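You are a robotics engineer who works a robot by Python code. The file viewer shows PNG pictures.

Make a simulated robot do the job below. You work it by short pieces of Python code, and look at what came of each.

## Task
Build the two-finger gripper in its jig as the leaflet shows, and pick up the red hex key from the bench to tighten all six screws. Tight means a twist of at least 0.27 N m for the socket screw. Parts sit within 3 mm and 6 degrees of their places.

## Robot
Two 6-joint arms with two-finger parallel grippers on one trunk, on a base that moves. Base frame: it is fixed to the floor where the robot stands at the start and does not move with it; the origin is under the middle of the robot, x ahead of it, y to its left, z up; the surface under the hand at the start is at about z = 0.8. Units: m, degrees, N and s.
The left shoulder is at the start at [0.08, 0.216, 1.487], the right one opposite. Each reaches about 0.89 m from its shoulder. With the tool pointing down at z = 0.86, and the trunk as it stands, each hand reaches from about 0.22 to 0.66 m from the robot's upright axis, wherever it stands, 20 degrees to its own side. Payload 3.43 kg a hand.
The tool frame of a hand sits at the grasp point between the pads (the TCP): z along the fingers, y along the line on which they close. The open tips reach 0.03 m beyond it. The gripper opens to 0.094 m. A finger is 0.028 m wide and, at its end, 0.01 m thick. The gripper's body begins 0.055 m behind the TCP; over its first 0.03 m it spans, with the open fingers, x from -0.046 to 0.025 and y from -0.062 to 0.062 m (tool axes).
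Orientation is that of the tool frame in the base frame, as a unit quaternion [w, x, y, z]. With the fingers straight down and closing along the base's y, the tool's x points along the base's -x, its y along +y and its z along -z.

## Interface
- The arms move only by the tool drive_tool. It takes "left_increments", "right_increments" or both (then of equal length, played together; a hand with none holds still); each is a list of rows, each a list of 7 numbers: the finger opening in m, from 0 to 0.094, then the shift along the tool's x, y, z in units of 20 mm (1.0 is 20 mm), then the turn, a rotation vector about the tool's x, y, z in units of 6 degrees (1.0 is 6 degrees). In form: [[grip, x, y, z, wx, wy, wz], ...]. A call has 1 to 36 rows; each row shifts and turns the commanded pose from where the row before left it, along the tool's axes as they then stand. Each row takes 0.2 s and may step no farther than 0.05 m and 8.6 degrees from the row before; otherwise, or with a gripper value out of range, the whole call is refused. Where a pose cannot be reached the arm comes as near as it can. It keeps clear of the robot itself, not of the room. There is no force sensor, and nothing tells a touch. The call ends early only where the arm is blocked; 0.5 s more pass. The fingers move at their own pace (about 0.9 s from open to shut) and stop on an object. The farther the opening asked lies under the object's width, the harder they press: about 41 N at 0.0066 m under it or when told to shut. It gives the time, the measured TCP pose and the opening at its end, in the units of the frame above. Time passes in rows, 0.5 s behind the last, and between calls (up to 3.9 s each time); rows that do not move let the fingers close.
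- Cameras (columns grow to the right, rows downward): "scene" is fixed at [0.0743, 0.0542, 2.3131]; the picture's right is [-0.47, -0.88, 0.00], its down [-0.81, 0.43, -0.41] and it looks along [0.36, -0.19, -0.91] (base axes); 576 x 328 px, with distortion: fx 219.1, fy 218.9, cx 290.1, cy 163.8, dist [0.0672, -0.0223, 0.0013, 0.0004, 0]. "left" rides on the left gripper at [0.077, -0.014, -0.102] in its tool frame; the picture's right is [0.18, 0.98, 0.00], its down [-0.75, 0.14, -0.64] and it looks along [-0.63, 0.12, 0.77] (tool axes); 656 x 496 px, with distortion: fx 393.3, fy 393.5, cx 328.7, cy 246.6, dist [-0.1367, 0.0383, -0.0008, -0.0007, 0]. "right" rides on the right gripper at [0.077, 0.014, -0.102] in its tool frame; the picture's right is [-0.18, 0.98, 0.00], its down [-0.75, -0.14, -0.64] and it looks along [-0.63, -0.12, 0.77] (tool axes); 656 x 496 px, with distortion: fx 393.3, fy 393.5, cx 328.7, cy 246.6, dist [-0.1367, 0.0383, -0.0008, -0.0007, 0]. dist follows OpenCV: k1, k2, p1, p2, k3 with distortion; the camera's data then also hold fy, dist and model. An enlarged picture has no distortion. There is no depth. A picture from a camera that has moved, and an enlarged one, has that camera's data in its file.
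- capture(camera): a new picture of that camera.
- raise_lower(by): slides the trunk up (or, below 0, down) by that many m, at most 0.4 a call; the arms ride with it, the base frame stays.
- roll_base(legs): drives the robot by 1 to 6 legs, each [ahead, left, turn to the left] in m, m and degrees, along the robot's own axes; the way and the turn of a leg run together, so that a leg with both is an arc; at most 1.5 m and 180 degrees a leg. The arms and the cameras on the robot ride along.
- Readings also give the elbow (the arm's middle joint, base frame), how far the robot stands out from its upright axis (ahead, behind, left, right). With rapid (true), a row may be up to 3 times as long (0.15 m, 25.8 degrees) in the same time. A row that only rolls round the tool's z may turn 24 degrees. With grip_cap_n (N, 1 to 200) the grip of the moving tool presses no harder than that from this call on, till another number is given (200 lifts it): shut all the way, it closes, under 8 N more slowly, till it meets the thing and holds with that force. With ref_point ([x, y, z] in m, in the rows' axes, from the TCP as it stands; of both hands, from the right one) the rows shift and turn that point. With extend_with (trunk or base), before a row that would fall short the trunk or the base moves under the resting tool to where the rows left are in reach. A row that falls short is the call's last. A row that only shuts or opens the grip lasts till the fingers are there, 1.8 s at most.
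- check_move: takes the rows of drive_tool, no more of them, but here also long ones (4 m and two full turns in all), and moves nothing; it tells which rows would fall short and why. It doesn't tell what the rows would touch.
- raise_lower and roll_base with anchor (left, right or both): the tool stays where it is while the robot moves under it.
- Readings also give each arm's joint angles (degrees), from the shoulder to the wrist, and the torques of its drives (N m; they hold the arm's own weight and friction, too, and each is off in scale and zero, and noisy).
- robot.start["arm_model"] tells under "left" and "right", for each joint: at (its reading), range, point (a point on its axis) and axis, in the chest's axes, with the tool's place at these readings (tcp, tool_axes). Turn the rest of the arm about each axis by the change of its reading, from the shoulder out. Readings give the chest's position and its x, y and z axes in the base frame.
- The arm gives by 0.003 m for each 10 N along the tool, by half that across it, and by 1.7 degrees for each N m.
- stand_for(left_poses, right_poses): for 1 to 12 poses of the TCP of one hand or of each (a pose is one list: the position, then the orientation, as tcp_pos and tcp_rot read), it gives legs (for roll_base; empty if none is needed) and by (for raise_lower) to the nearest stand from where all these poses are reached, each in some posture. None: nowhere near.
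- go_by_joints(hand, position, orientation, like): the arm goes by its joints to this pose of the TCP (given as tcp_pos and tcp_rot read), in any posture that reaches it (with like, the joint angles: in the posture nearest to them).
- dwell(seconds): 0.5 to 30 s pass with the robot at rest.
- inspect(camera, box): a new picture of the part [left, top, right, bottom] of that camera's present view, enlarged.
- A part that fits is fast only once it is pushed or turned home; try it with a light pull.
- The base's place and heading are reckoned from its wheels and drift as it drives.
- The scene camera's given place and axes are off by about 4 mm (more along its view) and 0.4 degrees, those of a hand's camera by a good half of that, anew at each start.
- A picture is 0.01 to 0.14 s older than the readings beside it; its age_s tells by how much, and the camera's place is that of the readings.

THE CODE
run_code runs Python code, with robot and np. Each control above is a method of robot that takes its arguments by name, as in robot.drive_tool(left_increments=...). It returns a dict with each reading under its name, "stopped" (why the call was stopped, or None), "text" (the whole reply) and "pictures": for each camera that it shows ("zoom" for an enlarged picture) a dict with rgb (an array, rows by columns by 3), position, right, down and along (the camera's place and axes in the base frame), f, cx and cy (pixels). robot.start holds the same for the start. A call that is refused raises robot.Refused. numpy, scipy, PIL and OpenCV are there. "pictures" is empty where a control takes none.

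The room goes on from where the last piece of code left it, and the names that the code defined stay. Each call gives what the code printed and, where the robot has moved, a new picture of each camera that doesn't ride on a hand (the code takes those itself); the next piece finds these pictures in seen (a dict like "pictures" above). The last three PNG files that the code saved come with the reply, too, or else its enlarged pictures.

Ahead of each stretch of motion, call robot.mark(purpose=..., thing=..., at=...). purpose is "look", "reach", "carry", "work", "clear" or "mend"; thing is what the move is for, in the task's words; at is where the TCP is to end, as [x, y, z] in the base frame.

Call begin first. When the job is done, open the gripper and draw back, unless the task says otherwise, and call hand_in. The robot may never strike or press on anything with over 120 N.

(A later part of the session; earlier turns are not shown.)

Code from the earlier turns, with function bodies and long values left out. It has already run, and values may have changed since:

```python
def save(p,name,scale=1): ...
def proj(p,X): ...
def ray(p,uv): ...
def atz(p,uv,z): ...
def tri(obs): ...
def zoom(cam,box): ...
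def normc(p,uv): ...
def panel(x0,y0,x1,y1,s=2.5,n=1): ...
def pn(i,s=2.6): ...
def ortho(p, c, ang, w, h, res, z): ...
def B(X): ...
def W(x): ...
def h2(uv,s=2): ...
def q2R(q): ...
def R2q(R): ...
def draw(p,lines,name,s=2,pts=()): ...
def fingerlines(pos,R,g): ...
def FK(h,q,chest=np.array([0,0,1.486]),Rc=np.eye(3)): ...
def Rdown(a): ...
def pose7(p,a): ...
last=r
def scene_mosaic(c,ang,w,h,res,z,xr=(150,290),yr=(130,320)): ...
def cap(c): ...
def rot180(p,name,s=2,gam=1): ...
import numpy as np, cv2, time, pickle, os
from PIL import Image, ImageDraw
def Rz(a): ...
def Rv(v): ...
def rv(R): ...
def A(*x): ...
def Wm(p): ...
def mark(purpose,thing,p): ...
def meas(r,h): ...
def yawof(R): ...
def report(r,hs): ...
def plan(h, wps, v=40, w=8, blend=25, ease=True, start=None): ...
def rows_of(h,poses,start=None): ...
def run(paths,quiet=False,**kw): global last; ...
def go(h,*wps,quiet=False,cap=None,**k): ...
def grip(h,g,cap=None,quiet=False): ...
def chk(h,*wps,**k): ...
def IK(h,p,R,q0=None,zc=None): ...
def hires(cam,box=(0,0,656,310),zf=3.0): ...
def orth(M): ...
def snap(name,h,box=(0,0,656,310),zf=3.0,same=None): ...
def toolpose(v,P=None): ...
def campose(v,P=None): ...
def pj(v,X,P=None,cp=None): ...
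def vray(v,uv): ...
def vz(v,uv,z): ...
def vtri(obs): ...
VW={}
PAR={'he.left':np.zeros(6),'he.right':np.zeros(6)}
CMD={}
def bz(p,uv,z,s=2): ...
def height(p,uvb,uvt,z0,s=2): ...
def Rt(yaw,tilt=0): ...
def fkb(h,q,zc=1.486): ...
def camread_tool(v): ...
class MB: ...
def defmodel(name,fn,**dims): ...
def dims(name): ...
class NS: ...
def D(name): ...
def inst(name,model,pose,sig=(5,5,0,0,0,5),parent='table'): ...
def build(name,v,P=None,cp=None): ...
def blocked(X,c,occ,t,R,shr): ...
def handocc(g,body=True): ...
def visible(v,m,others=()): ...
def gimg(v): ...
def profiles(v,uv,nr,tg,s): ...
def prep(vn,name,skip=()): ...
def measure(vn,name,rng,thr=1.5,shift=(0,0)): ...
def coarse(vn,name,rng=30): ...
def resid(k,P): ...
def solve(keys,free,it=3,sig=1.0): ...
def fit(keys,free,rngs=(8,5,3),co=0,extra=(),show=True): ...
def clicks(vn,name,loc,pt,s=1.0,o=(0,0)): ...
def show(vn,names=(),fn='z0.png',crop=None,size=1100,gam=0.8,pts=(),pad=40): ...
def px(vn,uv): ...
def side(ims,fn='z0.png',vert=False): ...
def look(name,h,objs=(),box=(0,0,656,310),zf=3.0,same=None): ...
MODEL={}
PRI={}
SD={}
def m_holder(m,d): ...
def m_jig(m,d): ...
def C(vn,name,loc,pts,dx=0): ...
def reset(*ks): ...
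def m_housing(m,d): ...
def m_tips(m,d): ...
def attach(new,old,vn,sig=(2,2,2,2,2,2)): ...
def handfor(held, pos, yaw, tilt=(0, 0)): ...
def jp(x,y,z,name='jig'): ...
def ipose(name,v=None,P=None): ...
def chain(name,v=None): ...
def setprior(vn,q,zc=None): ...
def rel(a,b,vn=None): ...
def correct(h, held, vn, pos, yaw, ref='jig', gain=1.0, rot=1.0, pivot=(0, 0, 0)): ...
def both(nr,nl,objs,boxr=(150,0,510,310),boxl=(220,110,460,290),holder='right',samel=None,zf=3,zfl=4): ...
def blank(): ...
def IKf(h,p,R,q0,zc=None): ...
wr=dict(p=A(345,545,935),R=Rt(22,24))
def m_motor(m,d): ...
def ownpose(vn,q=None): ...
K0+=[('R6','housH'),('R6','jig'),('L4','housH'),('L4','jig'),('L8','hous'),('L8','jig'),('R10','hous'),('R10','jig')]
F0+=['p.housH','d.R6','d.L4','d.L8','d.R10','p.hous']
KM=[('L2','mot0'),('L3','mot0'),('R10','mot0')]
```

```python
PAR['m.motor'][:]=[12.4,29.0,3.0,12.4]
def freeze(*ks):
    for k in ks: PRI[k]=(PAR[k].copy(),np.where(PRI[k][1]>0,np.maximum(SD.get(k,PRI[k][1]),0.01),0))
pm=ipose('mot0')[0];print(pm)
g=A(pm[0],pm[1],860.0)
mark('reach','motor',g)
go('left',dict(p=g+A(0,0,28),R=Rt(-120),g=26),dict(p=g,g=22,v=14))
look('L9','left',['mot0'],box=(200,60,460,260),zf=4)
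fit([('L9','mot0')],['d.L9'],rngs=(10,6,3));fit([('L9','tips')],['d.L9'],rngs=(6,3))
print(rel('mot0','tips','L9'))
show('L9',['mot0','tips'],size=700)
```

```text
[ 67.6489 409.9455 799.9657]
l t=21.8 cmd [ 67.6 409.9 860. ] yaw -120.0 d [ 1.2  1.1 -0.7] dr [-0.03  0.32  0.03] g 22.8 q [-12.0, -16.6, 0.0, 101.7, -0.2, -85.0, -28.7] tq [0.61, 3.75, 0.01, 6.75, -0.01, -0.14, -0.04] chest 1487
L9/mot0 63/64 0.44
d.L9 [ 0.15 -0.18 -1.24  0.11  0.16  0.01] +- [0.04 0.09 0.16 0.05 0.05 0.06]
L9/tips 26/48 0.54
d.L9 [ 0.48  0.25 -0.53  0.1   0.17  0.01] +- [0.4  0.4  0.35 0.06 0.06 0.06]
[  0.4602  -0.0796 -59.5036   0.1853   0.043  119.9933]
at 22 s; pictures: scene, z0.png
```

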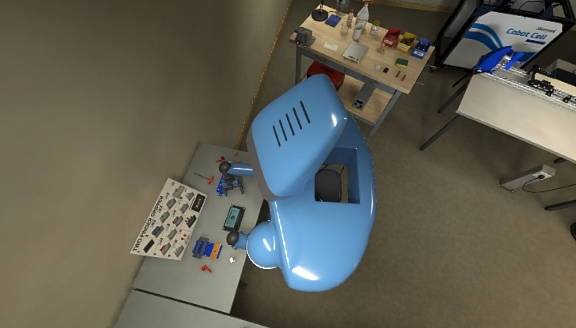

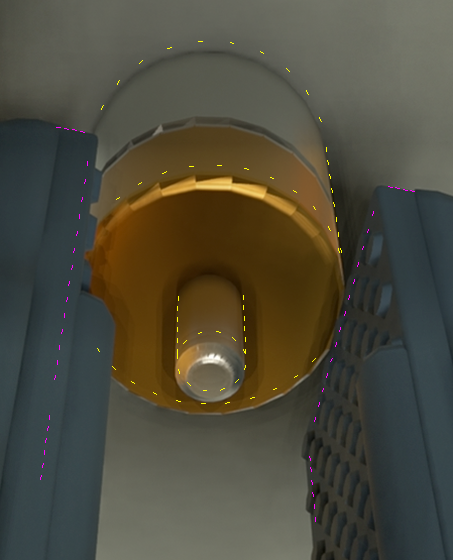

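```python
grip('left',0)
look('L10','left',['mot0'],box=(240,70,420,205),zf=4)
fit([('L10','mot0')],['d.L10'],rngs=(10,6,3),co=20)
attach('motH','mot0','L10',sig=(1,.5,.5,1,1,0));print(PAR['p.motH'])
PAR['p.motH'][5]=0;PRI['p.motH'][0][5]=0
hz=D('housing').h;fl=hz-D('housing').pd
tg=jp(0,0,fl+2.0,'hous');w=dict(p=tg-Rz(-89.4)@PAR['p.motH'][:3],R=Rt(-89.4));print(w['p'])
mark('carry','motor',w['p']-A(0,0,31))
go('left',dict(p=A(72,414,925)),dict(p=w['p']+A(-8,-6,28),R=w['R']),dict(p=w['p']+A(0,0,12),v=16),dict(**w,v=6))
KK=both('L11','R11',['motH','hous'],holder='left',boxr=(110,30,560,260),boxl=(220,130,440,290))
fit([('L11','hous'),('R11','hous')],['d.L11','d.R11'],rngs=(8,4,3))
fit(KK,['d.L11','d.R11','p.motH'],rngs=(6,4,3));print('rel',rel('motH','hous','L11'))
side([show('L11',['motH','hous'],None,size=900),show('R11',['motH','hous'],None,size=600)])
```

```text
l t=22.5 cmd [ 67.6 409.9 860. ] yaw -120.0 d [ 0.2  1.6 -0.7] dr [-0.03  0.32  0.03] g 4.6 q [-11.9, -16.6, 0.0, 101.8, -0.2, -85.2, -28.7] tq [0.56, 3.91, 0.42, 6.52, -0.02, -0.04, -0.07] chest 1487
L10/mot0 13/15 0.49
d.L10 [-0.08 -0.02 -0.26  0.03  0.17  0.1 ] +- [0.09 0.13 0.31 0.06 0.06 0.06]
[ -0.1216   0.2346 -59.7738   0.147    0.1051 119.9027]
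[195.0786 515.6366 907.3066]
l t=25.0 cmd [195.1 515.6 907.3] yaw -89.4 d [ 0.9  1.7 -0.9] dr [-0.15 -0.06  0.19] g 4.6 q [-31.2, 3.2, 0.0, 90.8, 0.1, -94.1, 21.2] tq [-0.02, 10.67, 0.23, 7.25, -0.1, -0.05, -0.01] chest 1487
L11/hous 232/239 0.15; R11/hous 220/225 0.25
d.L11 [ 0.58  1.11 -1.34 -0.16 -0.08  0.15] +- [0.05 0.04 0.04 0.04 0.04 0.02]
d.R11 [ 0.64 -0.3   0.6   0.31  0.01  0.19] +- [0.13 0.1  0.14 0.04 0.03 0.03]
L11/motH 13/15 0.41; L11/hous 232/239 0.15; R11/motH 24/25 0.50; R11/hous 221/226 0.24
d.L11 [ 0.58  1.1  -1.34 -0.16 -0.08  0.15] +- [0.05 0.04 0.04 0.04 0.04 0.02]
d.R11 [ 0.61 -0.3   0.58  0.31  0.01  0.19] +- [0.13 0.1  0.14 0.04 0.03 0.03]
p.motH [ -0.26   0.03 -59.41   0.09   0.49   0.  ] +- [0.06 0.08 0.1  0.43 0.21 0.  ]
rel [  0.4669   1.077   39.4477   0.297   -0.1442 -89.8933]
at 25 s; pictures: scene, z0.png
```

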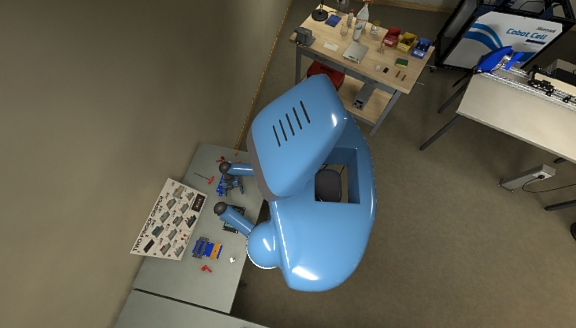

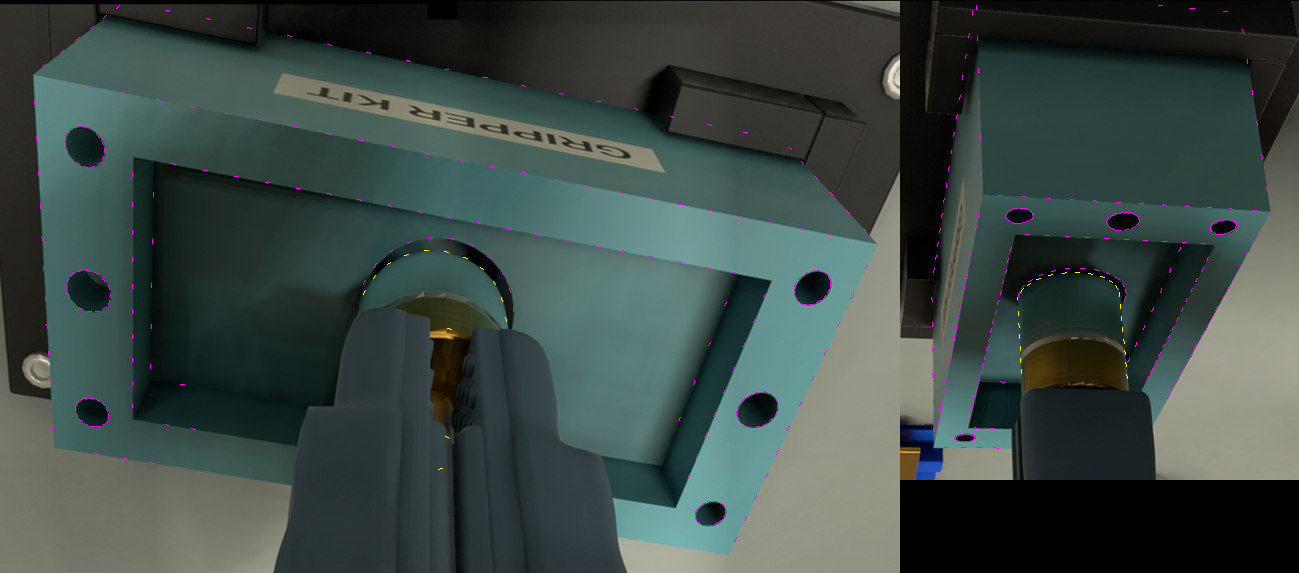

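```python
p=CMD['left'][0]+A(-0.35,-0.8,0)
go('left',dict(p=p,n=2),dict(p=p-A(0,0,5),n=3),blend=5,ease=False)
def two(n1,n2,held,ref,holder,others=(),boxr=(110,30,560,260),boxl=(220,130,440,290),pf=True,**k):
    KK=both(n1,n2,[held,ref]+list(others),holder=holder,boxr=boxr,boxl=boxl,**k);KK=[k_ for k_ in KK if k_[1] in(held,ref)]
    fit([(n1,ref),(n2,ref)],['d.'+n1,'d.'+n2],rngs=(10,5,3),show=False)
    fit(KK,['d.'+n1,'d.'+n2]+(['p.'+held] if pf else []),rngs=(6,4,3));x=rel(held,ref,n1);print('rel',np.round(x,2));return x
x=two('L12','R12','motH','hous','left',others=['jig'])
if x[2]<36 and np.hypot(*x[:2])<0.9:
    go('left',dict(p=CMD['left'][0]-A(0,0,22)),v=6)
    x=two('L13','R13','motH','hous','left',others=['jig'])
    side([show('L13',['motH','hous'],None,size=800),show('R13',['motH','hous'],None,size=600)])
else: side([show('L12',['motH','hous'],None,size=800),show('R12',['motH','hous'],None,size=600)])
```

```text
l t=26.5 cmd [194.7 514.8 902.3] yaw -89.4 d [ 0.3  2.2 -0.1] dr [-0.15 -0.06  0.19] g 4.6 q [-31.1, 2.9, 0.0, 90.3, 0.2, -93.2, 21.1] tq [0.13, 10.96, 0.18, 6.66, -0.17, -0.07, 0.01] chest 1487
L12/motH 4/5 0.08; L12/hous 227/227 0.16; R12/motH 10/10 0.27; R12/hous 210/211 0.26
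d.L12 [-0.24  0.48 -1.13 -0.11 -0.17  0.14] +- [0.05 0.03 0.04 0.04 0.04 0.02]
d.R12 [ 0.64 -0.35  0.58  0.31  0.02  0.19] +- [0.14 0.1  0.14 0.04 0.03 0.03]
p.motH [ -0.13   0.34 -59.54   0.32  -0.62   0.  ] +- [0.18 0.4  0.39 0.57 0.52 0.  ]
rel [ -0.32  -0.43  34.53  -0.77  -0.47 -89.91]
l t=28.1 cmd [194.7 514.8 880.3] yaw -89.4 d [-0.2  0.8 -0.1] dr [-0.15 -0.06  0.19] g 4.6 q [-31.2, 3.2, 0.0, 85.9, 0.1, -89.2, 21.2] tq [-0.21, 10.06, 0.35, 6.77, -0.06, 0.07, 0.03] chest 1487
L13/motH 2/2 0.04; L13/hous 218/219 0.15; R13/hous 193/193 0.28
d.L13 [ 0.26  0.38 -1.48 -0.13 -0.09  0.16] +- [0.03 0.02 0.03 0.03 0.04 0.02]
d.R13 [ 0.57 -0.31  0.6   0.31  0.02  0.19] +- [0.14 0.1  0.14 0.04 0.03 0.03]
p.motH [ -0.57   0.22 -59.72   0.18  -0.16   0.  ] +- [0.54 0.43 0.49 0.67 0.84 0.  ]
rel [ -0.02  -0.12  12.    -0.32  -0.24 -89.89]
at 28 s; pictures: scene, z0.png
```

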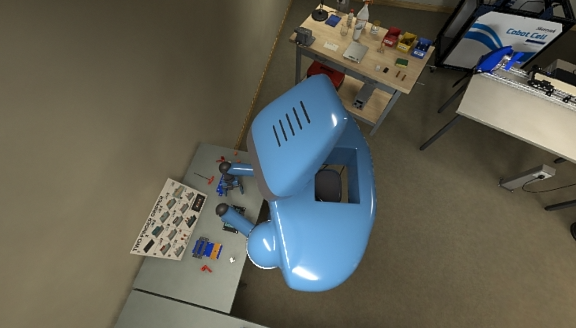

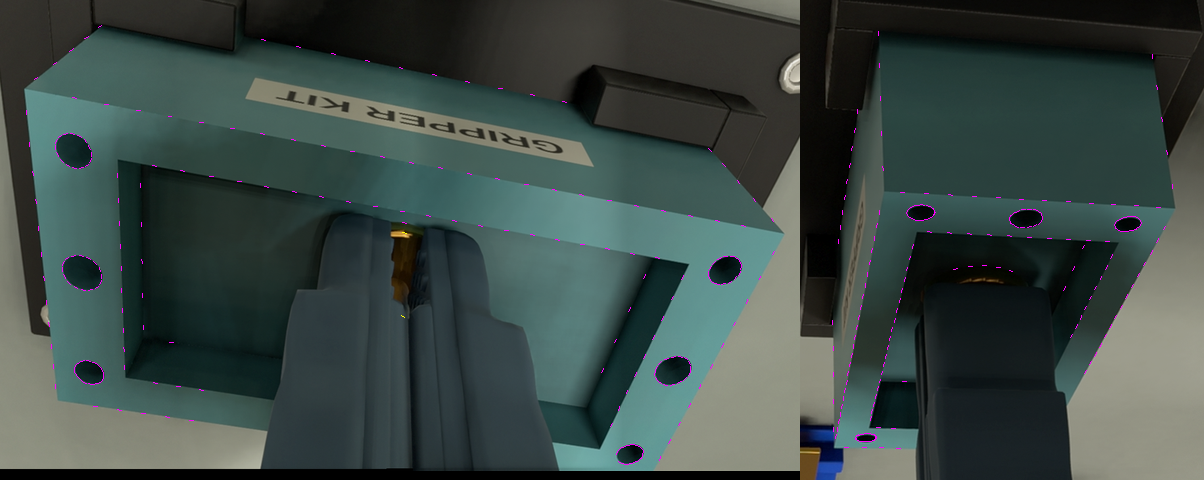

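```python
mark('work','motor',CMD['left'][0]-A(0,0,5))
go('left',dict(p=CMD['left'][0]-A(0,0,5),n=3),ease=False)
x=two('L14','R14','motH','hous','left',others=['jig'],pf=False)
print(PRI['d.L13'][0],PRI['d.L14'][0]);blank()
```

```text
l t=28.9 cmd [194.7 514.8 875.3] yaw -89.4 d [-0.9  0.3  1.4] dr [-0.1   0.05  0.19] g 4.6 q [-31.2, 3.4, 0.0, 85.0, 0.1, -88.6, 21.2] tq [-0.3, 9.66, 0.32, 5.52, -0.09, 0.19, -0.02] chest 1488
L14/motH 1/1 0.01; L14/hous 212/213 0.17; R14/hous 186/186 0.27
d.L14 [ 0.25  0.26  0.15 -0.17 -0.05  0.16] +- [0.03 0.02 0.03 0.03 0.04 0.02]
d.R14 [ 0.57 -0.6   0.77  0.31  0.03  0.19] +- [0.14 0.1  0.14 0.04 0.03 0.03]
rel [ -0.07  -0.29   8.62  -0.36  -0.21 -89.89]
[-0.1702 -0.0488 -0.7002 -0.1116 -0.0548  0.1133] [-0.0631  0.2395  0.4336 -0.1959 -0.0232  0.1144]
at 29 s; pictures: scene, z0.png
```

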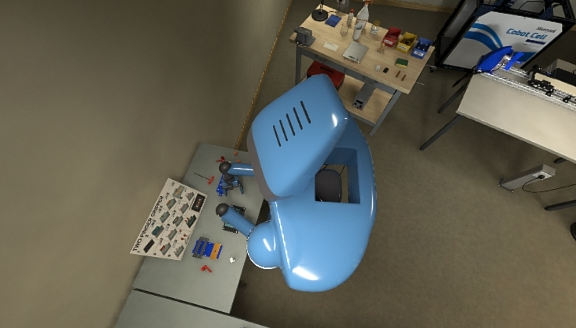

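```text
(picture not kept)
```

```python
def m_plate(m,d):
    m.cur='top';m.rect(-d.a,d.a,-d.b,d.b,d.t,24,12);m.cur='bot';m.rect(-d.a,d.a,-d.b,d.b,0,12,6);m.cur='hole';m.circ(0,0,d.t,d.r,20);m.obox(-d.a,d.a,-d.b,d.b,0,d.t)
defmodel('plate',m_plate,a=(46,1),b=(20.3,1),t=(1.6,.7),r=(3.8,.6))
for n in('L1','L2','L3'): VW[n]['objs']=VW[n].get('objs',[])
inst('pl0','plate',(-22,560,15,0,0,0.6),(6,6,6,.05,.05,2))
w=dict(p=A(-22,560,905),R=Rt(-179.4));chk('left',dict(p=CMD['left'][0]+A(0,0,35)),w)
mark('clear','motor',CMD['left'][0]+A(0,0,35))
grip('left',16,quiet=True)
mark('reach','orange plate',w['p'])
go('left',dict(p=CMD['left'][0]+A(0,0,42),g=20),dict(p=A(20,552,920),R=Rt(-168),g=62),w)
look('L15','left',['pl0']);look('R15','right',['hous','jig'],box=(220,130,440,290),zf=4)
side([show('L15',['pl0'],None,size=700,pad=90),show('L2',['pl0'],None,size=450),show('R15',['hous'],None,size=600)])
```

```text
left 15 every row is in reach
l t=33.7 cmd [-22. 560. 905.] yaw -179.4 d [ 0.6 -0.   0.3] dr [0.21 0.08 0.15] g 61.5 q [1.5, 7.6, 0.0, 84.9, 0.0, -92.4, -101.6] tq [0.4, 11.86, 0.22, 6.3, -0.1, 0.01, -0.02] chest 1487
at 34 s; pictures: scene, z0.png
```

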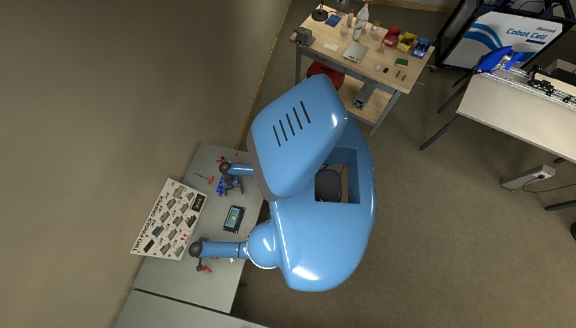

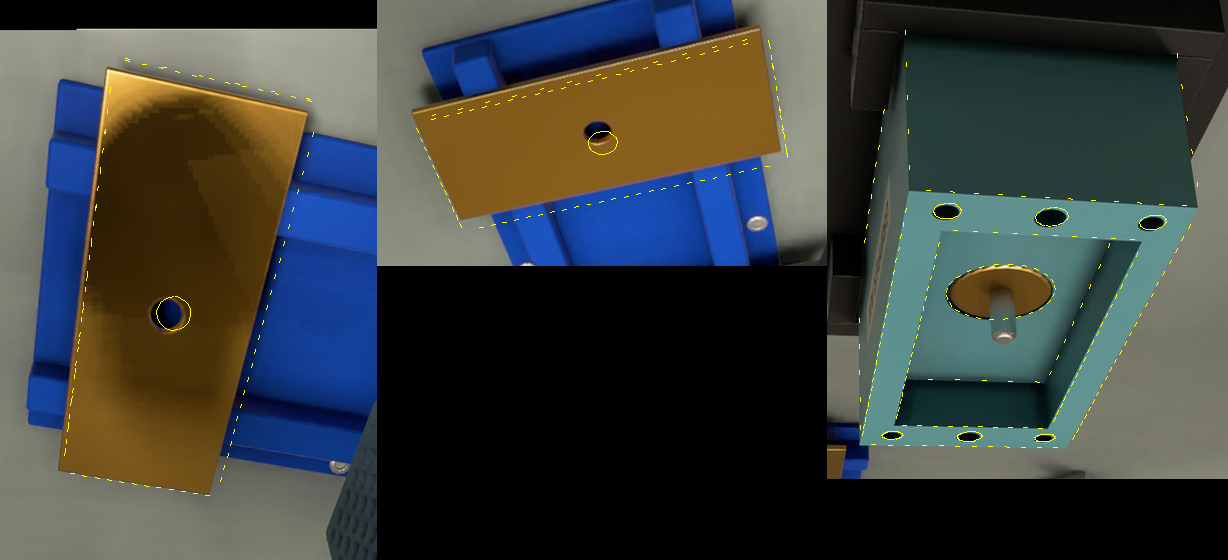

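```python
ex=[C('L15','pl0',[(-46,-20.3,1.6),(-46,20.3,1.6),(46,-20.3,1.6),(46,20.3,1.6),(0,0,1.6)],[(108,70),(307,114),(62,472),(209,495),(167,315)]),
    C('L2','pl0',[(46,-20.3,1.6),(-46,-20.3,1.6),(46,20.3,1.6),(-46,20.3,1.6),(0,0,1.6)],[(413,112),(760,31),(460,219),(780,151),(597,133)],377)]
solve(ex,['p.pl0'],5);print(PAR['p.pl0'])
KP=[('L15','pl0'),('L2','pl0'),('L1','pl0'),('L3','pl0')]
fit(KP[2:3],['d.L1'],rngs=(10,5),show=False)
fit(KP,['p.pl0','m.plate','d.L15','d.L1'],rngs=(6,4,3,2))
inst('mot','motor',(0,0,9,0,0,0),(.5,.5,2,.5,.5,0),'hous');VW['R15']['objs']+=['mot'];VW['R15']['skip']={'mot':('body','bot')}
fit([('R15','hous')],['d.R15']);fit([('R15','mot')],['p.mot'],rngs=(5,3))
side([show('L15',['pl0'],None,size=900,pad=40),show('L3',['pl0'],None,size=600),show('R15',['mot'],None,size=400)])
```

```text
[-19.8026 558.99    11.2775  -0.0519   0.2056   0.7746]
L15/pl0 98/98 0.25; L2/pl0 110/110 0.16; L1/pl0 80/95 0.19; L3/pl0 74/74 0.22
p.pl0 [-20.96 558.6   11.54  -0.     0.01   0.56] +- [0.04 0.15 0.16 0.05 0.05 0.06]
m.plate {'a': 45.55, 'b': 20.27, 't': 1.79, 'r': 3.66} +- [0.04 0.03 0.08 0.03]
d.L15 [-0.88 -0.46 -1.29  0.1   0.06  0.02] +- [0.11 0.16 0.17 0.06 0.06 0.05]
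d.L1 [-1.53 -0.53 -0.89 -0.07  0.13  0.02] +- [0.24 0.24 0.3  0.05 0.05 0.05]
R15/hous 287/287 0.25
d.R15 [ 0.46 -0.48  0.66  0.32  0.    0.2 ] +- [0.13 0.09 0.13 0.04 0.03 0.03]
R15/mot 24/24 0.36
p.mot [ 0.1  -0.37  8.89  0.09  0.1   0.  ] +- [0.48 0.26 0.34 0.38 0.48 0.  ]
at 34 s; pictures: z0.png
```

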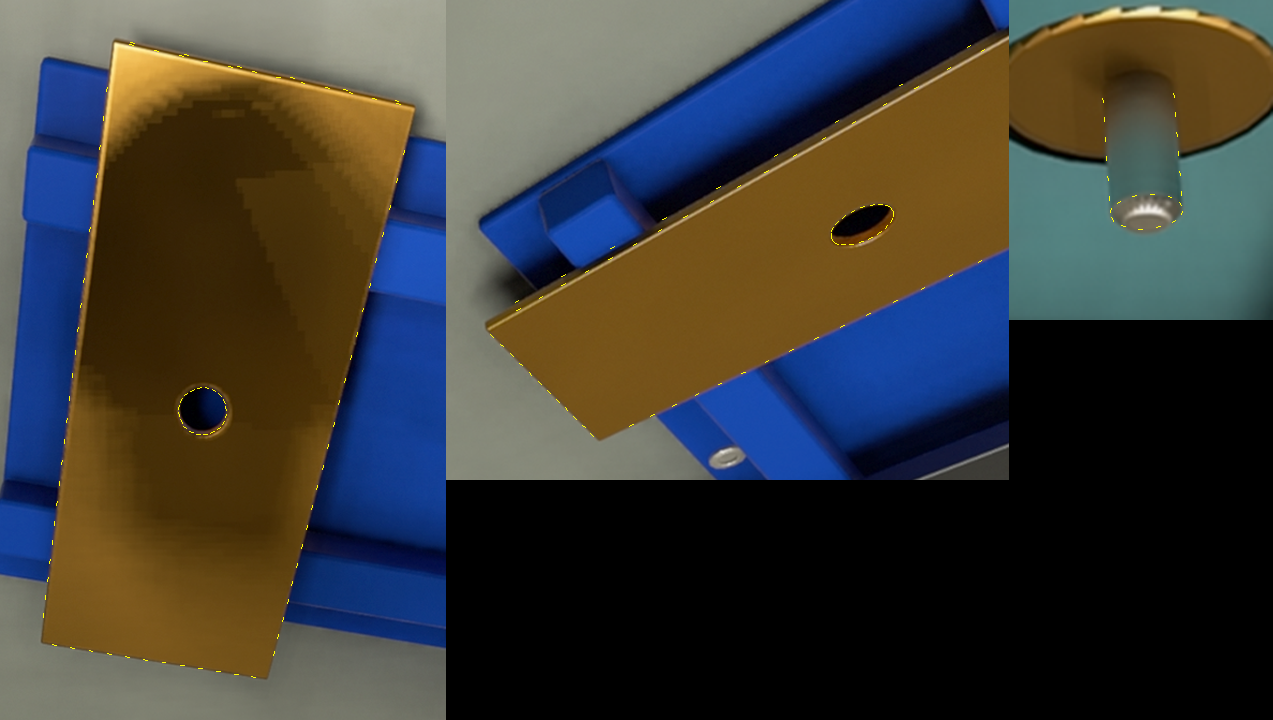

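```python
t,R=ipose('pl0');g=t+A(0,0,30-1.5+0.8);print(g)
mark('reach','orange plate',g)
go('left',dict(p=g+A(0,0,14),R=Rt(180.6),g=52),dict(p=g,g=50,v=6),v=22)
look('L16','left',['pl0'],box=(120,0,540,260))
fit([('L16','pl0')],['d.L16'],rngs=(12,6,3),co=20)
fit(KP+[('L16','pl0')],['p.pl0','m.plate','d.L15','d.L1','d.L16','d.L2'],rngs=(4,3,2))
print(rel('pl0','tips','L16'),PRI['d.L16'][0])
show('L16',['pl0','tips'],size=900)
```

```text
[-20.9571 558.591  840.9113]
l t=36.3 cmd [-21.  558.6 840.9] yaw -179.4 d [ 0.2  0.4 -1.3] dr [ 0.11  0.04 -0.06] g 50.6 q [1.4, 9.5, 0.0, 70.8, 0.0, -80.3, -101.5] tq [0.23, 12.3, 0.53, 6.1, -0.08, 0.09, 0.01] chest 1487
L16/pl0 85/85 0.54
d.L16 [-0.73 -0.18 -1.73 -0.    0.02  0.01] +- [0.04 0.04 0.1  0.06 0.06 0.04]
L15/pl0 110/110 0.26; L2/pl0 110/110 0.11; L1/pl0 82/95 0.16; L3/pl0 74/74 0.30; L16/pl0 85/85 0.43
p.pl0 [-20.88 558.52  11.68  -0.01  -0.     0.56] +- [0.06 0.27 0.24 0.05 0.04 0.05]
m.plate {'a': 45.49, 'b': 20.27, 't': 1.71, 'r': 3.7} +- [0.06 0.03 0.08 0.02]
d.L15 [-0.72 -0.53 -1.39  0.1   0.06  0.03] +- [0.14 0.25 0.19 0.06 0.06 0.05]
d.L1 [-1.54 -0.59 -0.84 -0.07  0.13  0.02] +- [0.24 0.25 0.3  0.05 0.05 0.05]
d.L16 [-0.58 -0.25 -1.73  0.    0.02  0.  ] +- [0.11 0.25 0.16 0.06 0.06 0.05]
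d.L2 [-0.02 -0.08 -0.53  0.   -0.01  0.05] +- [0.2  0.22 0.25 0.05 0.05 0.05]
[ -0.6648  -0.1606 -27.436   -0.0376   0.0275 179.9548] [-0.2079  0.2224 -0.7966  0.01   -0.0036  0.023 ]
at 36 s; pictures: scene, z0.png
```

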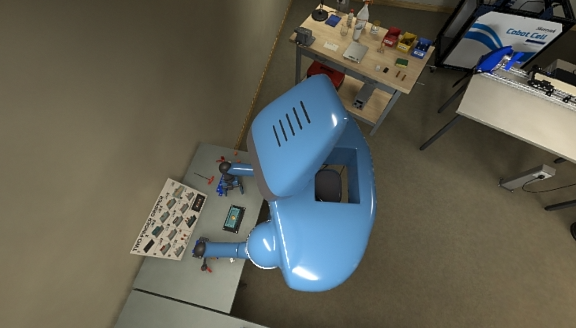

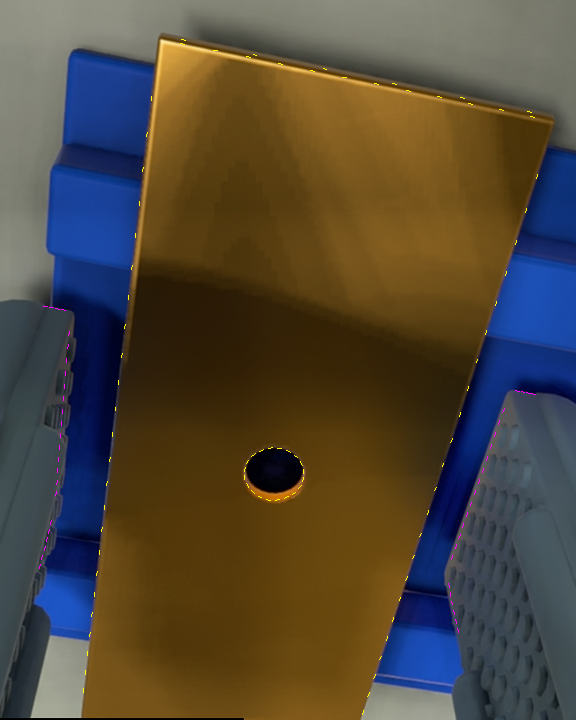

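```python
grip('left',36.5)
def m_plate(m,d):
    m.cur='top';m.rect(-d.a,d.a,-d.b,d.b,d.t,24,12);m.cur='bot';m.rect(-d.a,d.a,-d.b,d.b,0,12,6);m.cur='hole';m.circ(0,0,d.t,d.r,20);m.circ(0,0,0,d.r,20);m.obox(-d.a,d.a,-d.b,-d.r,0,d.t);m.obox(-d.a,d.a,d.r,d.b,0,d.t);m.obox(-d.a,-d.r,-d.b,d.b,0,d.t);m.obox(d.r,d.a,-d.b,d.b,0,d.t)
MODEL['plate']=(m_plate,MODEL['plate'][1])
look('L17','left',['pl0'],box=(120,0,540,310))
fit([('L17','pl0')],['d.L17'],rngs=(8,4,3))
attach('plH','pl0','L17',sig=(1,.5,1,1,1,1));print(PAR['p.plH'])
w=handfor('plH',jp(0,0,hz+5,'hous'),PAR['p.jig'][5]);print(w['p'],yawof(w['R']))
mark('carry','orange plate',w['p'])
go('left',dict(p=A(-18,558,900)),dict(p=w['p']+A(-25,5,18),R=w['R']),dict(**w,v=10),dict(n=2))
x=two('L18','R18','plH','hous','left',others=['jig'],boxr=(120,0,540,310))
side([show('L18',['plH','hous'],None,size=900),show('R18',['plH','hous'],None,size=800)])
```

```text
l t=37.3 cmd [-21.  558.6 840.9] yaw -179.4 d [ 0.2  0.8 -1.2] dr [-0.   -0.   -0.06] g 39.9 q [1.4, 9.6, 0.0, 70.7, 0.0, -80.3, -101.5] tq [-0.27, 11.89, 0.13, 6.9, -0.02, -0.18, 0.02] chest 1487
L17/pl0 69/93 1.12
d.L17 [-0.56  0.03 -1.01 -0.   -0.    0.05] +- [0.04 0.04 0.12 0.06 0.06 0.04]
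[ -0.6285   0.1184 -28.1537  -0.0413   0.0082 179.9048]
[194.6795 515.881  892.7589] -179.26131096445525
l t=40.1 cmd [194.7 515.9 892.8] yaw -179.3 d [ 1.8  0.8 -0.5] dr [ 0.04 -0.01 -0.2 ] g 39.9 q [-31.2, 3.1, 0.0, 88.2, 0.0, -91.4, -68.9] tq [0.32, 10.82, 0.23, 7.08, -0.09, -0.06, -0.01] chest 1487
L18/plH 93/94 0.52; L18/hous 132/135 0.26; R18/plH 81/81 0.41; R18/hous 126/126 0.27
d.L18 [ 0.9   0.04 -1.36 -0.03  0.04 -0.08] +- [0.02 0.04 0.05 0.05 0.04 0.02]
d.R18 [ 0.35 -0.34  0.62  0.31 -0.02  0.2 ] +- [0.17 0.11 0.15 0.04 0.05 0.04]
p.plH [ -0.7    0.09 -27.08   0.02   0.02 179.94] +- [0.03 0.02 0.06 0.16 0.07 0.04]
rel [ 0.96  0.04 57.21 -0.13  0.04 -0.05]
at 40 s; pictures: scene, z0.png
```

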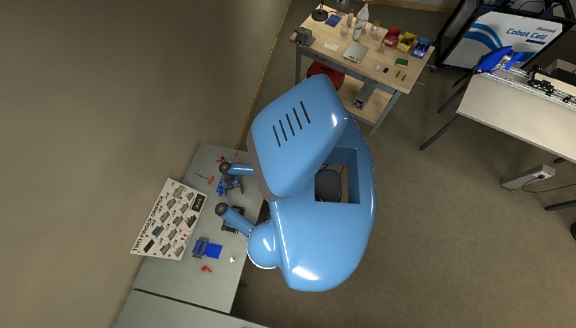

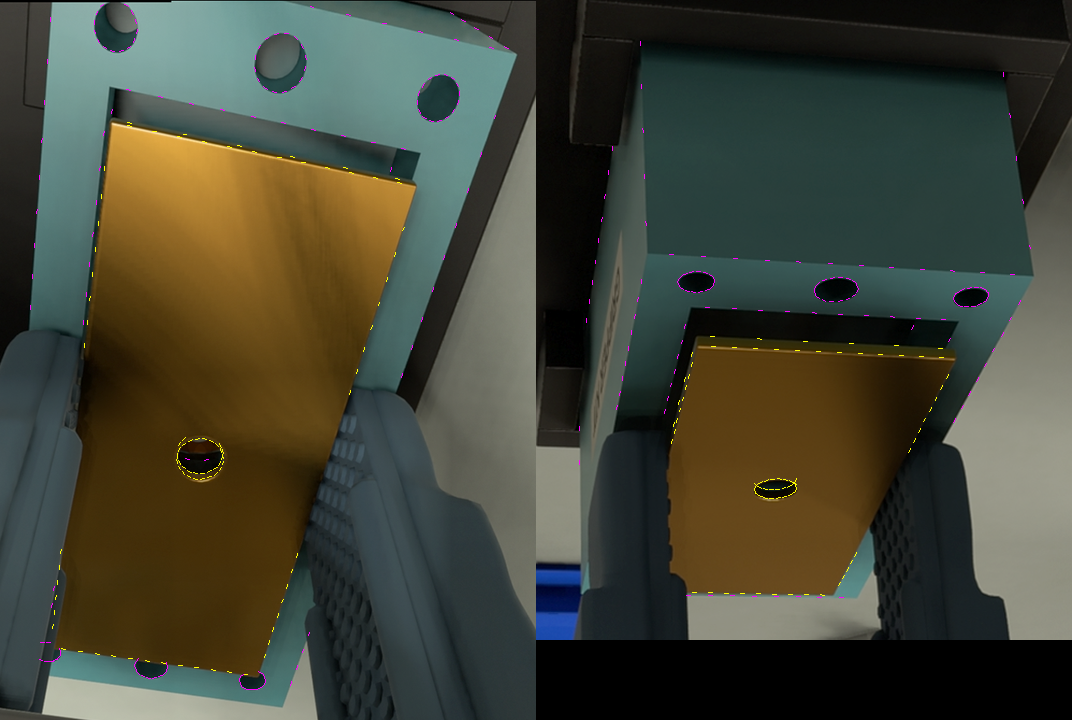

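```python
fit([('L18','plH'),('R18','plH')],['p.plH','m.plate'],rngs=(6,4,3));x=rel('plH','hous','L18');print(x)
p=CMD['left'][0]+A(-0.75*x[0]+0.05,-0.75*x[1]-0.15,-1.6)
go('left',dict(p=p,n=2),dict(n=1),ease=False)
x=two('L19','R19','plH','hous','left',others=['jig'],boxr=(120,0,540,310))
side([show('L19',['plH','hous'],None,size=700),show('R19',['plH','hous'],None,size=600)])
```

```text
L18/plH 93/94 0.47; R18/plH 81/81 0.30
p.plH [ -0.74   0.09 -27.07  -0.01   0.01 179.96] +- [0.02 0.02 0.06 0.15 0.05 0.04]
m.plate {'a': 45.56, 'b': 20.25, 't': 1.72, 'r': 3.69} +- [0.03 0.02 0.07 0.03]
[ 0.9893  0.0455 57.2141 -0.1     0.0621 -0.0325]
l t=41.0 cmd [194.  515.7 891.2] yaw -179.3 d [-0.2  1.1  0. ] dr [ 0.04 -0.01 -0.2 ] g 39.9 q [-31.1, 3.1, 0.0, 88.0, 0.0, -91.2, -69.1] tq [0.18, 11.05, 0.73, 6.72, -0.01, -0.01, -0.04] chest 1487
L19/plH 93/94 0.39; L19/hous 133/134 0.25; R19/plH 82/82 0.30; R19/hous 131/131 0.29
d.L19 [ 0.6   0.32 -1.   -0.04  0.03 -0.08] +- [0.02 0.04 0.05 0.05 0.04 0.02]
d.R19 [ 0.43 -0.33  0.58  0.32  0.01  0.21] +- [0.15 0.1  0.14 0.04 0.03 0.04]
p.plH [ -0.74   0.09 -27.1   -0.04  -0.02 179.98] +- [0.03 0.02 0.06 0.15 0.06 0.05]
rel [ 0.    0.15 55.96 -0.08  0.08 -0.01]
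at 41 s; pictures: scene, z0.png
```

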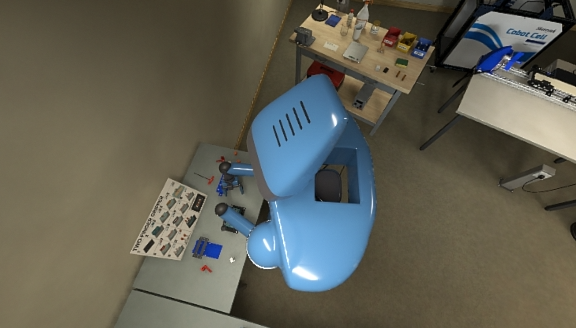

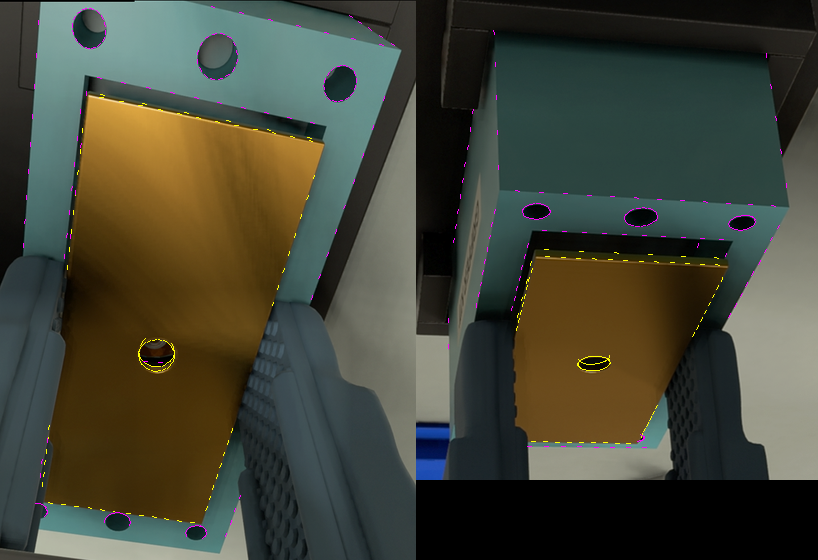

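```python
mark('clear','orange plate',CMD['left'][0])
grip('left',44)
inst('pl','plate',(0,0,38.4,0,0,0),(1,1,3,3,3,1),'hous')
look('L20','left',['pl','hous','jig','mot'],box=(120,0,540,310));look('R20','right',['pl','hous','jig','mot'],box=(220,130,440,290),zf=4)
fit([('L20','hous'),('R20','hous')],['d.L20','d.R20'],show=False)
side([show('L20',['pl','hous'],None,size=800),show('R20',['pl','hous'],None,size=700)])
```

```text
l t=41.6 cmd [194.  515.7 891.2] yaw -179.3 d [ 0.2  1.5 -0.4] dr [ 0.04 -0.01 -0.2 ] g 43.7 q [-31.1, 3.1, 0.0, 88.0, 0.0, -91.2, -69.0] tq [0.09, 9.78, 0.26, 7.27, -0.08, -0.14, 0.03] chest 1487
at 42 s; pictures: scene, z0.png
```

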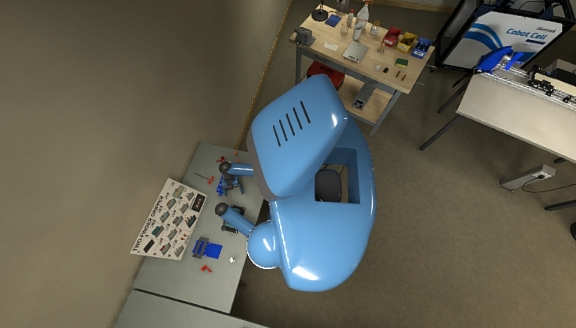

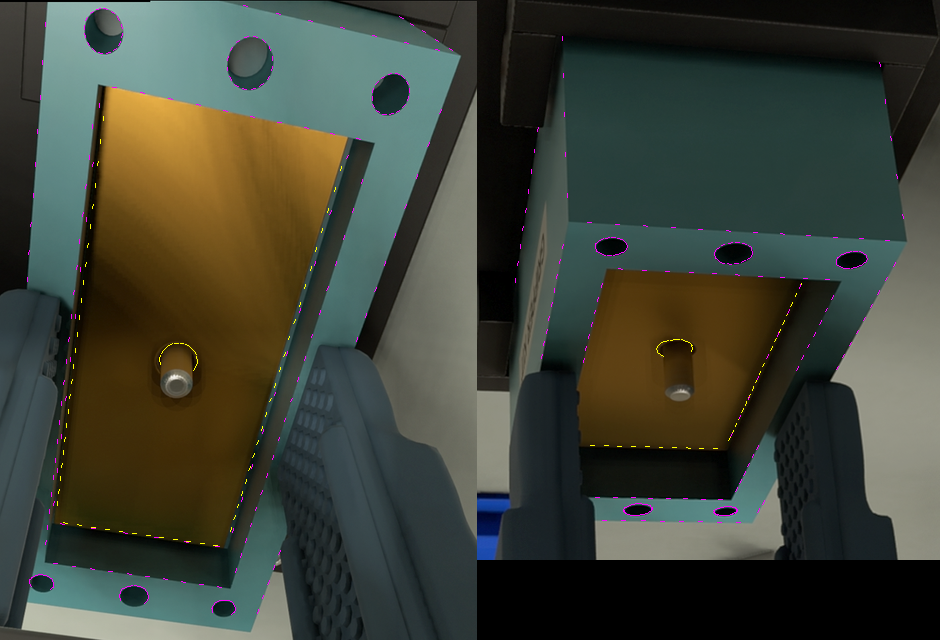

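```python
for n in('L20','R20'): VW[n]['skip']={'mot':('body','bot','top')}
fit([('L20','mot'),('R20','mot'),('L20','pl'),('R20','pl')],['p.mot','p.pl'],rngs=(5,3,2))
wl=dict(p=A(40,445,935),R=Rt(-158,24));wr=dict(p=A(574,690,895),R=Rt(-75),g=44)
pr=plan('right',[dict(p=A(520,650,925),R=Rt(-55,4),g=56),wr]);pl_=plan('left',[dict(p=CMD['left'][0]+A(0,0,25),g=55),dict(**wl,g=70)])
chk('right',wr)
mark('reach','pinion',wr['p'])
run({'right':pr,'left':pl_})
ZC=1.486
look('R21','right',[])
show('R21',[],crop=[500,0,1700,900],size=1100,pts=[A(575.7,693.2,811)])
```

```text
L20/mot 24/24 0.32; R20/mot 22/24 0.31; L20/pl 82/82 0.53; R20/pl 46/47 0.65
p.mot [-0.17 -0.38  8.66  0.14 -0.13  0.  ] +- [0.29 0.21 0.09 0.31 0.4  0.  ]
p.pl [ 0.04 -0.42 38.6  -0.13 -0.22 -0.12] +- [0.05 0.02 0.04 0.24 0.09 0.05]
right 15 every row is in reach
r t=45.6 cmd [574. 690. 895.] yaw -75.0 d [-0.   0.6  0.2] dr [ 0.11 -0.03  0.1 ] g 44.3 q [21.7, 16.2, 0.0, 71.6, -0.1, -87.7, -26.1] tq [-0.89, 16.27, -0.84, 4.75, 0.09, -0.1, 0.06] chest 1487
l t=45.6 cmd [ 40. 445. 935.] yaw -158.0 d [ 0.   1.8 -0.7] dr [ 0.03  0.01 -0.03] g 70.1 q [11.2, -13.7, 0.0, 109.7, 24.1, -95.6, -87.6] tq [0.26, 4.63, 0.36, 7.25, 0.44, -0.02, 0.0] chest 1487
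at 46 s; pictures: scene, z0.png
```

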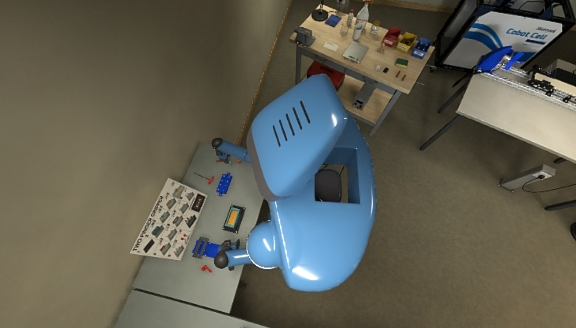

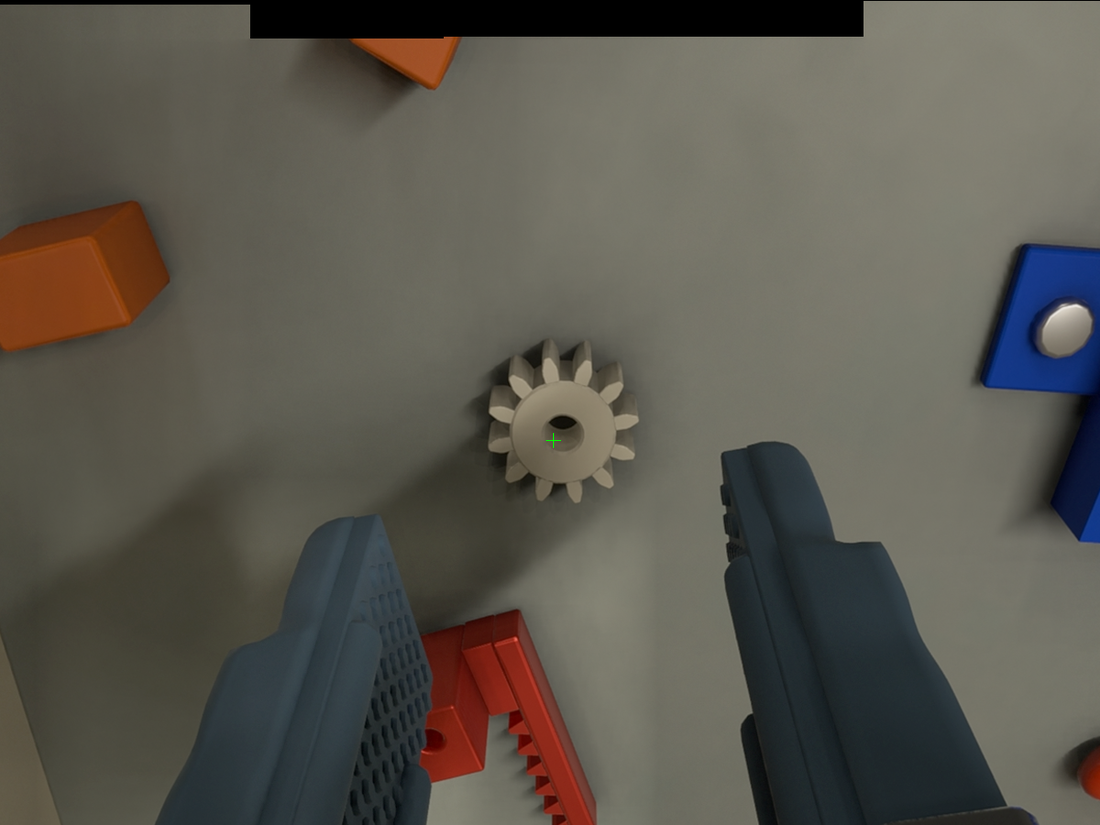

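```python
def topview(vn,c,z,w,h=None,res=0.05,yaw=0,gam=.8,grid=5):
    v=VW[vn];h=h or w;Wd,H=int(w/res),int(h/res)
    U,V=np.meshgrid((np.arange(Wd)-Wd/2)*res,(H/2-np.arange(H))*res);R=Rz(yaw)
    X=A(c[0],c[1],z)+U[...,None]*R[:,0]+V[...,None]*R[:,1]
    uv=pj(v,X.reshape(-1,3)).reshape(H,Wd,2).astype(np.float32)
    im=Image.fromarray((255*(cv2.remap(v['rgb'],uv[...,0],uv[...,1],cv2.INTER_CUBIC)/255.)**gam).astype(np.uint8));d=ImageDraw.Draw(im)
    for a in np.arange(-(w//2//grid)*grid,w/2,grid):
        for b in np.arange(-(h//2//grid)*grid,h/2,grid):
            x,y=Wd/2+a/res,H/2-b/res;k=8 if a==0 and b==0 else 2;d.line([(x-k,y),(x+k,y)],fill='cyan');d.line([(x,y-k),(x,y+k)],fill='cyan')
    return im
c=vz(VW['R21'],px('R21',(563,433)),810.5);print(c)
look('R21z','right',[],box=(270,90,400,190),zf=5.5,same='R21')
side([topview('R21z',c,810.5,36),show('R21z',[],None,size=900)])
```

```text
[574.0372 691.8727 810.5   ]
at 46 s; pictures: z0.png
```

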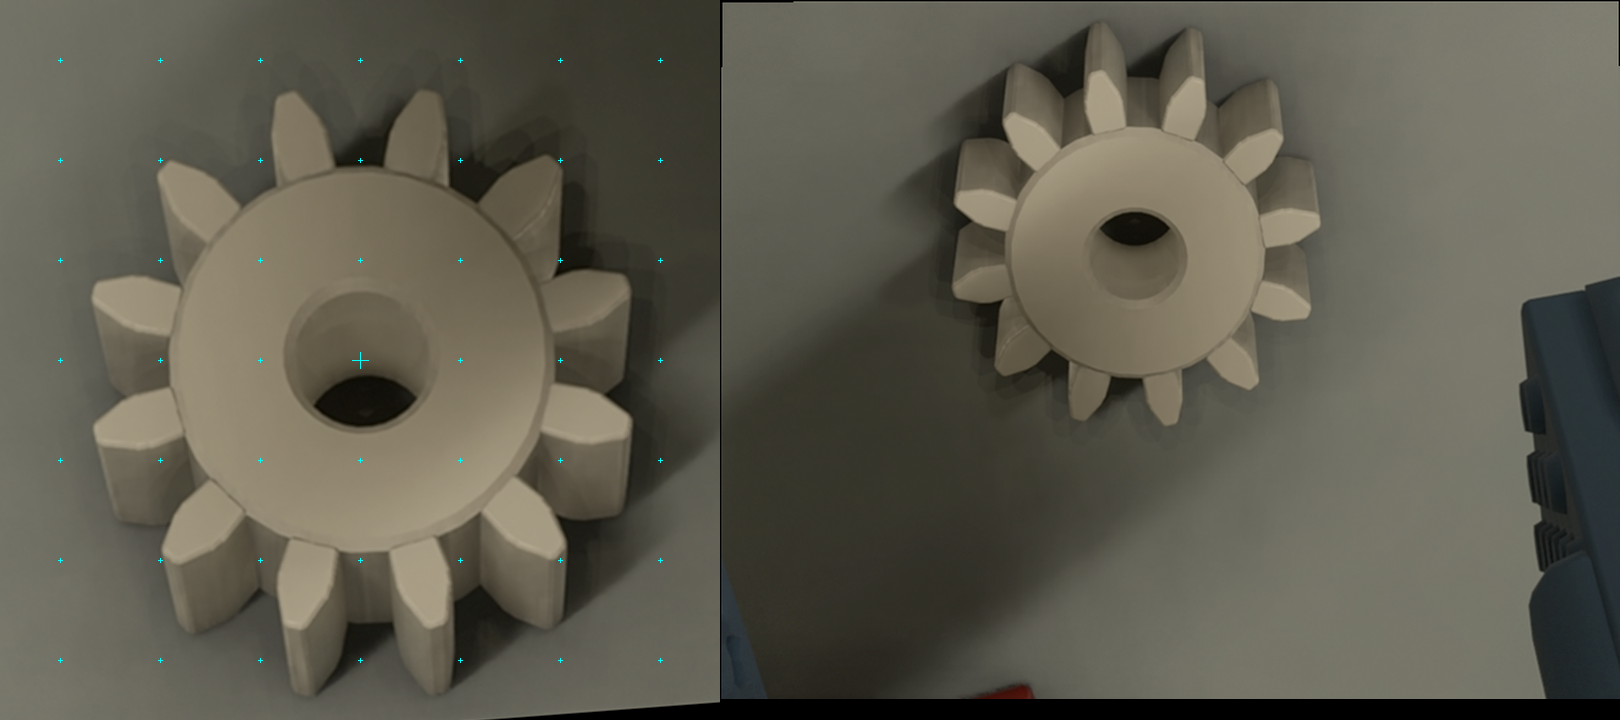

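```python
def m_pinion(m,d):
    m.cur='hub';m.circ(0,0,d.h,d.rr,36);m.cur='hole';m.circ(0,0,d.h-.4,d.rh,20);m.ocyl(0,0,d.rr,0,d.h-.5)
    for k in range(12):
        R=Rz(30*k)
        for s in(-1,1):
            m.cur='teeth';m.line(R@A(d.rr+.3,s*d.w0,d.h),R@A(11.7,s*d.w1,d.h),2,.25);m.line(R@A(11.7,s*d.w1,d.h),R@A(d.rt,s*d.w2,d.h),2,.25)
        m.line(R@A(d.rt,-.2,d.h),R@A(d.rt,.2,d.h),1,.5)
        m.cur='tipbot';m.line(R@A(d.rt,-.2,0),R@A(d.rt,.2,0),1,.5)
        for r_,w_ in((10.4,1.2),(11.7,1.25),(12.9,.8)): c=R@A(r_,0,0);m.ocyl(c[0],c[1],w_,0,d.h-.1)
defmodel('pinion',m_pinion,h=(10,1),rr=(9.5,.5),rh=(3.45,.3),rt=(13.8,.3),w0=(1.25,.2),w1=(1.35,.2),w2=(.5,.2))
inst('pin0','pinion',(574.1,691.9,0,0,0,15.5),(3,3,0,0,0,3));VW['R21z']['objs']=['pin0']
fit([('R21z','pin0')],['p.pin0','m.pinion'],rngs=(8,5,3))
t,R=ipose('pin0');yaw=PAR['p.pin0'][5]-90;g=t+A(0,0,32.6);print(t)
mark('reach','pinion',g)
go('right',dict(p=g+A(0,0,18),R=Rt(yaw),g=38),dict(p=g,g=37,v=8),v=22)
look('R22','right',['pin0'],box=(220,110,440,250),zf=4)
fit([('R22','pin0')],['d.R22'],rngs=(10,5,3),co=25);print(rel('pin0','tips','R22'),PRI['d.R22'][0])
show('R22',['pin0','tips'],size=700)
```

```text
R21z/pin0 172/172 0.24
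p.pin0 [574.08 692.07   0.     0.     0.    15.73] +- [0.01 0.08 0.   0.   0.   0.05]
m.pinion {'h': 9.87, 'rr': 9.65, 'rh': 3.54, 'rt': 13.89, 'w0': 1.28, 'w1': 1.42, 'w2': 0.54} +- [0.19 0.02 0.03 0.03 0.03 0.02 0.03]
[574.0774 692.0676 800.2642]
r t=47.3 cmd [574.1 692.1 832.9] yaw -74.3 d [-0.1  1.5 -0.9] dr [-0.14 -0.08 -0.06] g 36.9 q [21.6, 20.4, 0.0, 53.9, -0.1, -74.3, -26.6] tq [-0.66, 17.44, -0.49, 4.34, 0.01, -0.11, 0.03] chest 1487
R22/pin0 167/172 0.37
d.R22 [-0.05  0.96 -0.85 -0.03 -0.08  0.01] +- [0.03 0.08 0.14 0.06 0.06 0.04]
[  0.9054  -0.2503 -31.7457  -0.0508   0.0943  89.9884] [-0.303   1.1038  0.0481 -0.0027 -0.0802  0.0173]
at 47 s; pictures: scene, z0.png
```

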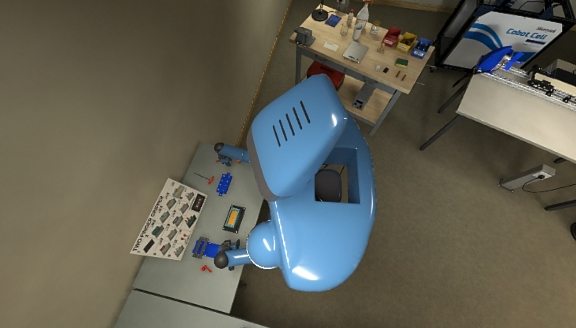

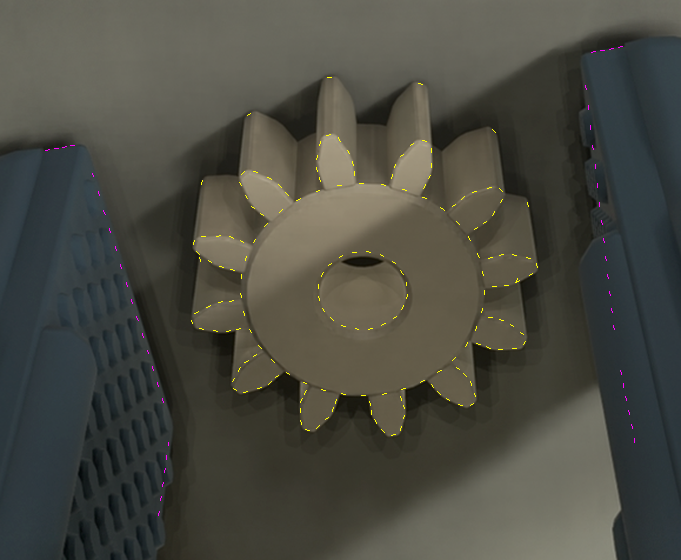

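```python
grip('right',23)
look('R23','right',['pin0'],box=(220,110,440,250),zf=4)
fit([('R23','pin0')],['d.R23'],rngs=(10,5,3),co=15)
attach('pinH','pin0','R23',sig=(.5,.3,.7,1,1,3));VW['R23']['objs']=['pinH'];fit([('R23','pinH')],['p.pinH'],rngs=(6,3))
sh=PAR['p.mot'][:2].copy()
w=handfor('pinH',jp(sh[0],sh[1],54.5,'hous'),PAR['p.jig'][5]);w['R']=Rt(yawof(w['R']));print(w['p'],yawof(w['R']))
mark('carry','pinion',w['p'])
go('right',dict(p=A(570,688,890)),dict(p=w['p']+A(30,12,22),R=w['R']),dict(**w,v=10),dict(n=2))
x=two('R24','L24','pinH','hous','right',others=['jig','pl','mot'],boxr=(110,60,560,280))
side([show('R24',['pinH','hous'],None,size=900),show('L24',['pinH','hous','mot'],None,size=700)])
```

```text
r t=48.4 cmd [574.1 692.1 832.9] yaw -74.3 d [ 0.2  1.1 -1.2] dr [-0.14 -0.08 -0.06] g 26.5 q [21.7, 20.3, 0.0, 53.9, -0.1, -74.3, -26.6] tq [-0.45, 17.17, -0.99, 3.17, 0.02, -0.08, 0.08] chest 1487
R23/pin0 157/164 0.40
d.R23 [-0.21  1.05 -1.   -0.11 -0.07 -0.05] +- [0.03 0.09 0.15 0.06 0.06 0.04]
R23/pinH 156/164 0.31
p.pinH [  1.05  -0.11 -31.46   0.01   0.38  90.01] +- [0.13 0.05 0.19 0.23 0.2  0.09]
[195.2331 516.6245 893.0608] -89.36973990489618
r t=52.3 cmd [195.2 516.6 893.1] yaw -89.4 d [-0.2  0.6  0.6] dr [ 0.16 -0.2   0.05] g 26.4 q [-36.4, 7.0, 0.0, 83.6, -0.2, -90.7, 46.4] tq [0.02, 13.29, -0.59, 4.92, 0.02, -0.19, 0.07] chest 1487
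R24/pinH 156/164 0.25; R24/hous 191/193 0.14; L24/pinH 29/29 0.36; L24/hous 175/176 0.30
d.R24 [ 0.52  0.5  -1.06  0.1  -0.18  0.12] +- [0.04 0.03 0.04 0.04 0.05 0.02]
d.L24 [-0.13  0.79 -0.45 -0.03  0.01 -0.09] +- [0.14 0.15 0.16 0.04 0.03 0.04]
p.pinH [  1.14  -0.14 -31.17  -0.17   0.34  89.99] +- [0.05 0.05 0.08 0.27 0.19 0.11]
rel [ 0.43  0.28 53.72  0.4   0.01  0.09]
at 52 s; pictures: scene, z0.png
```

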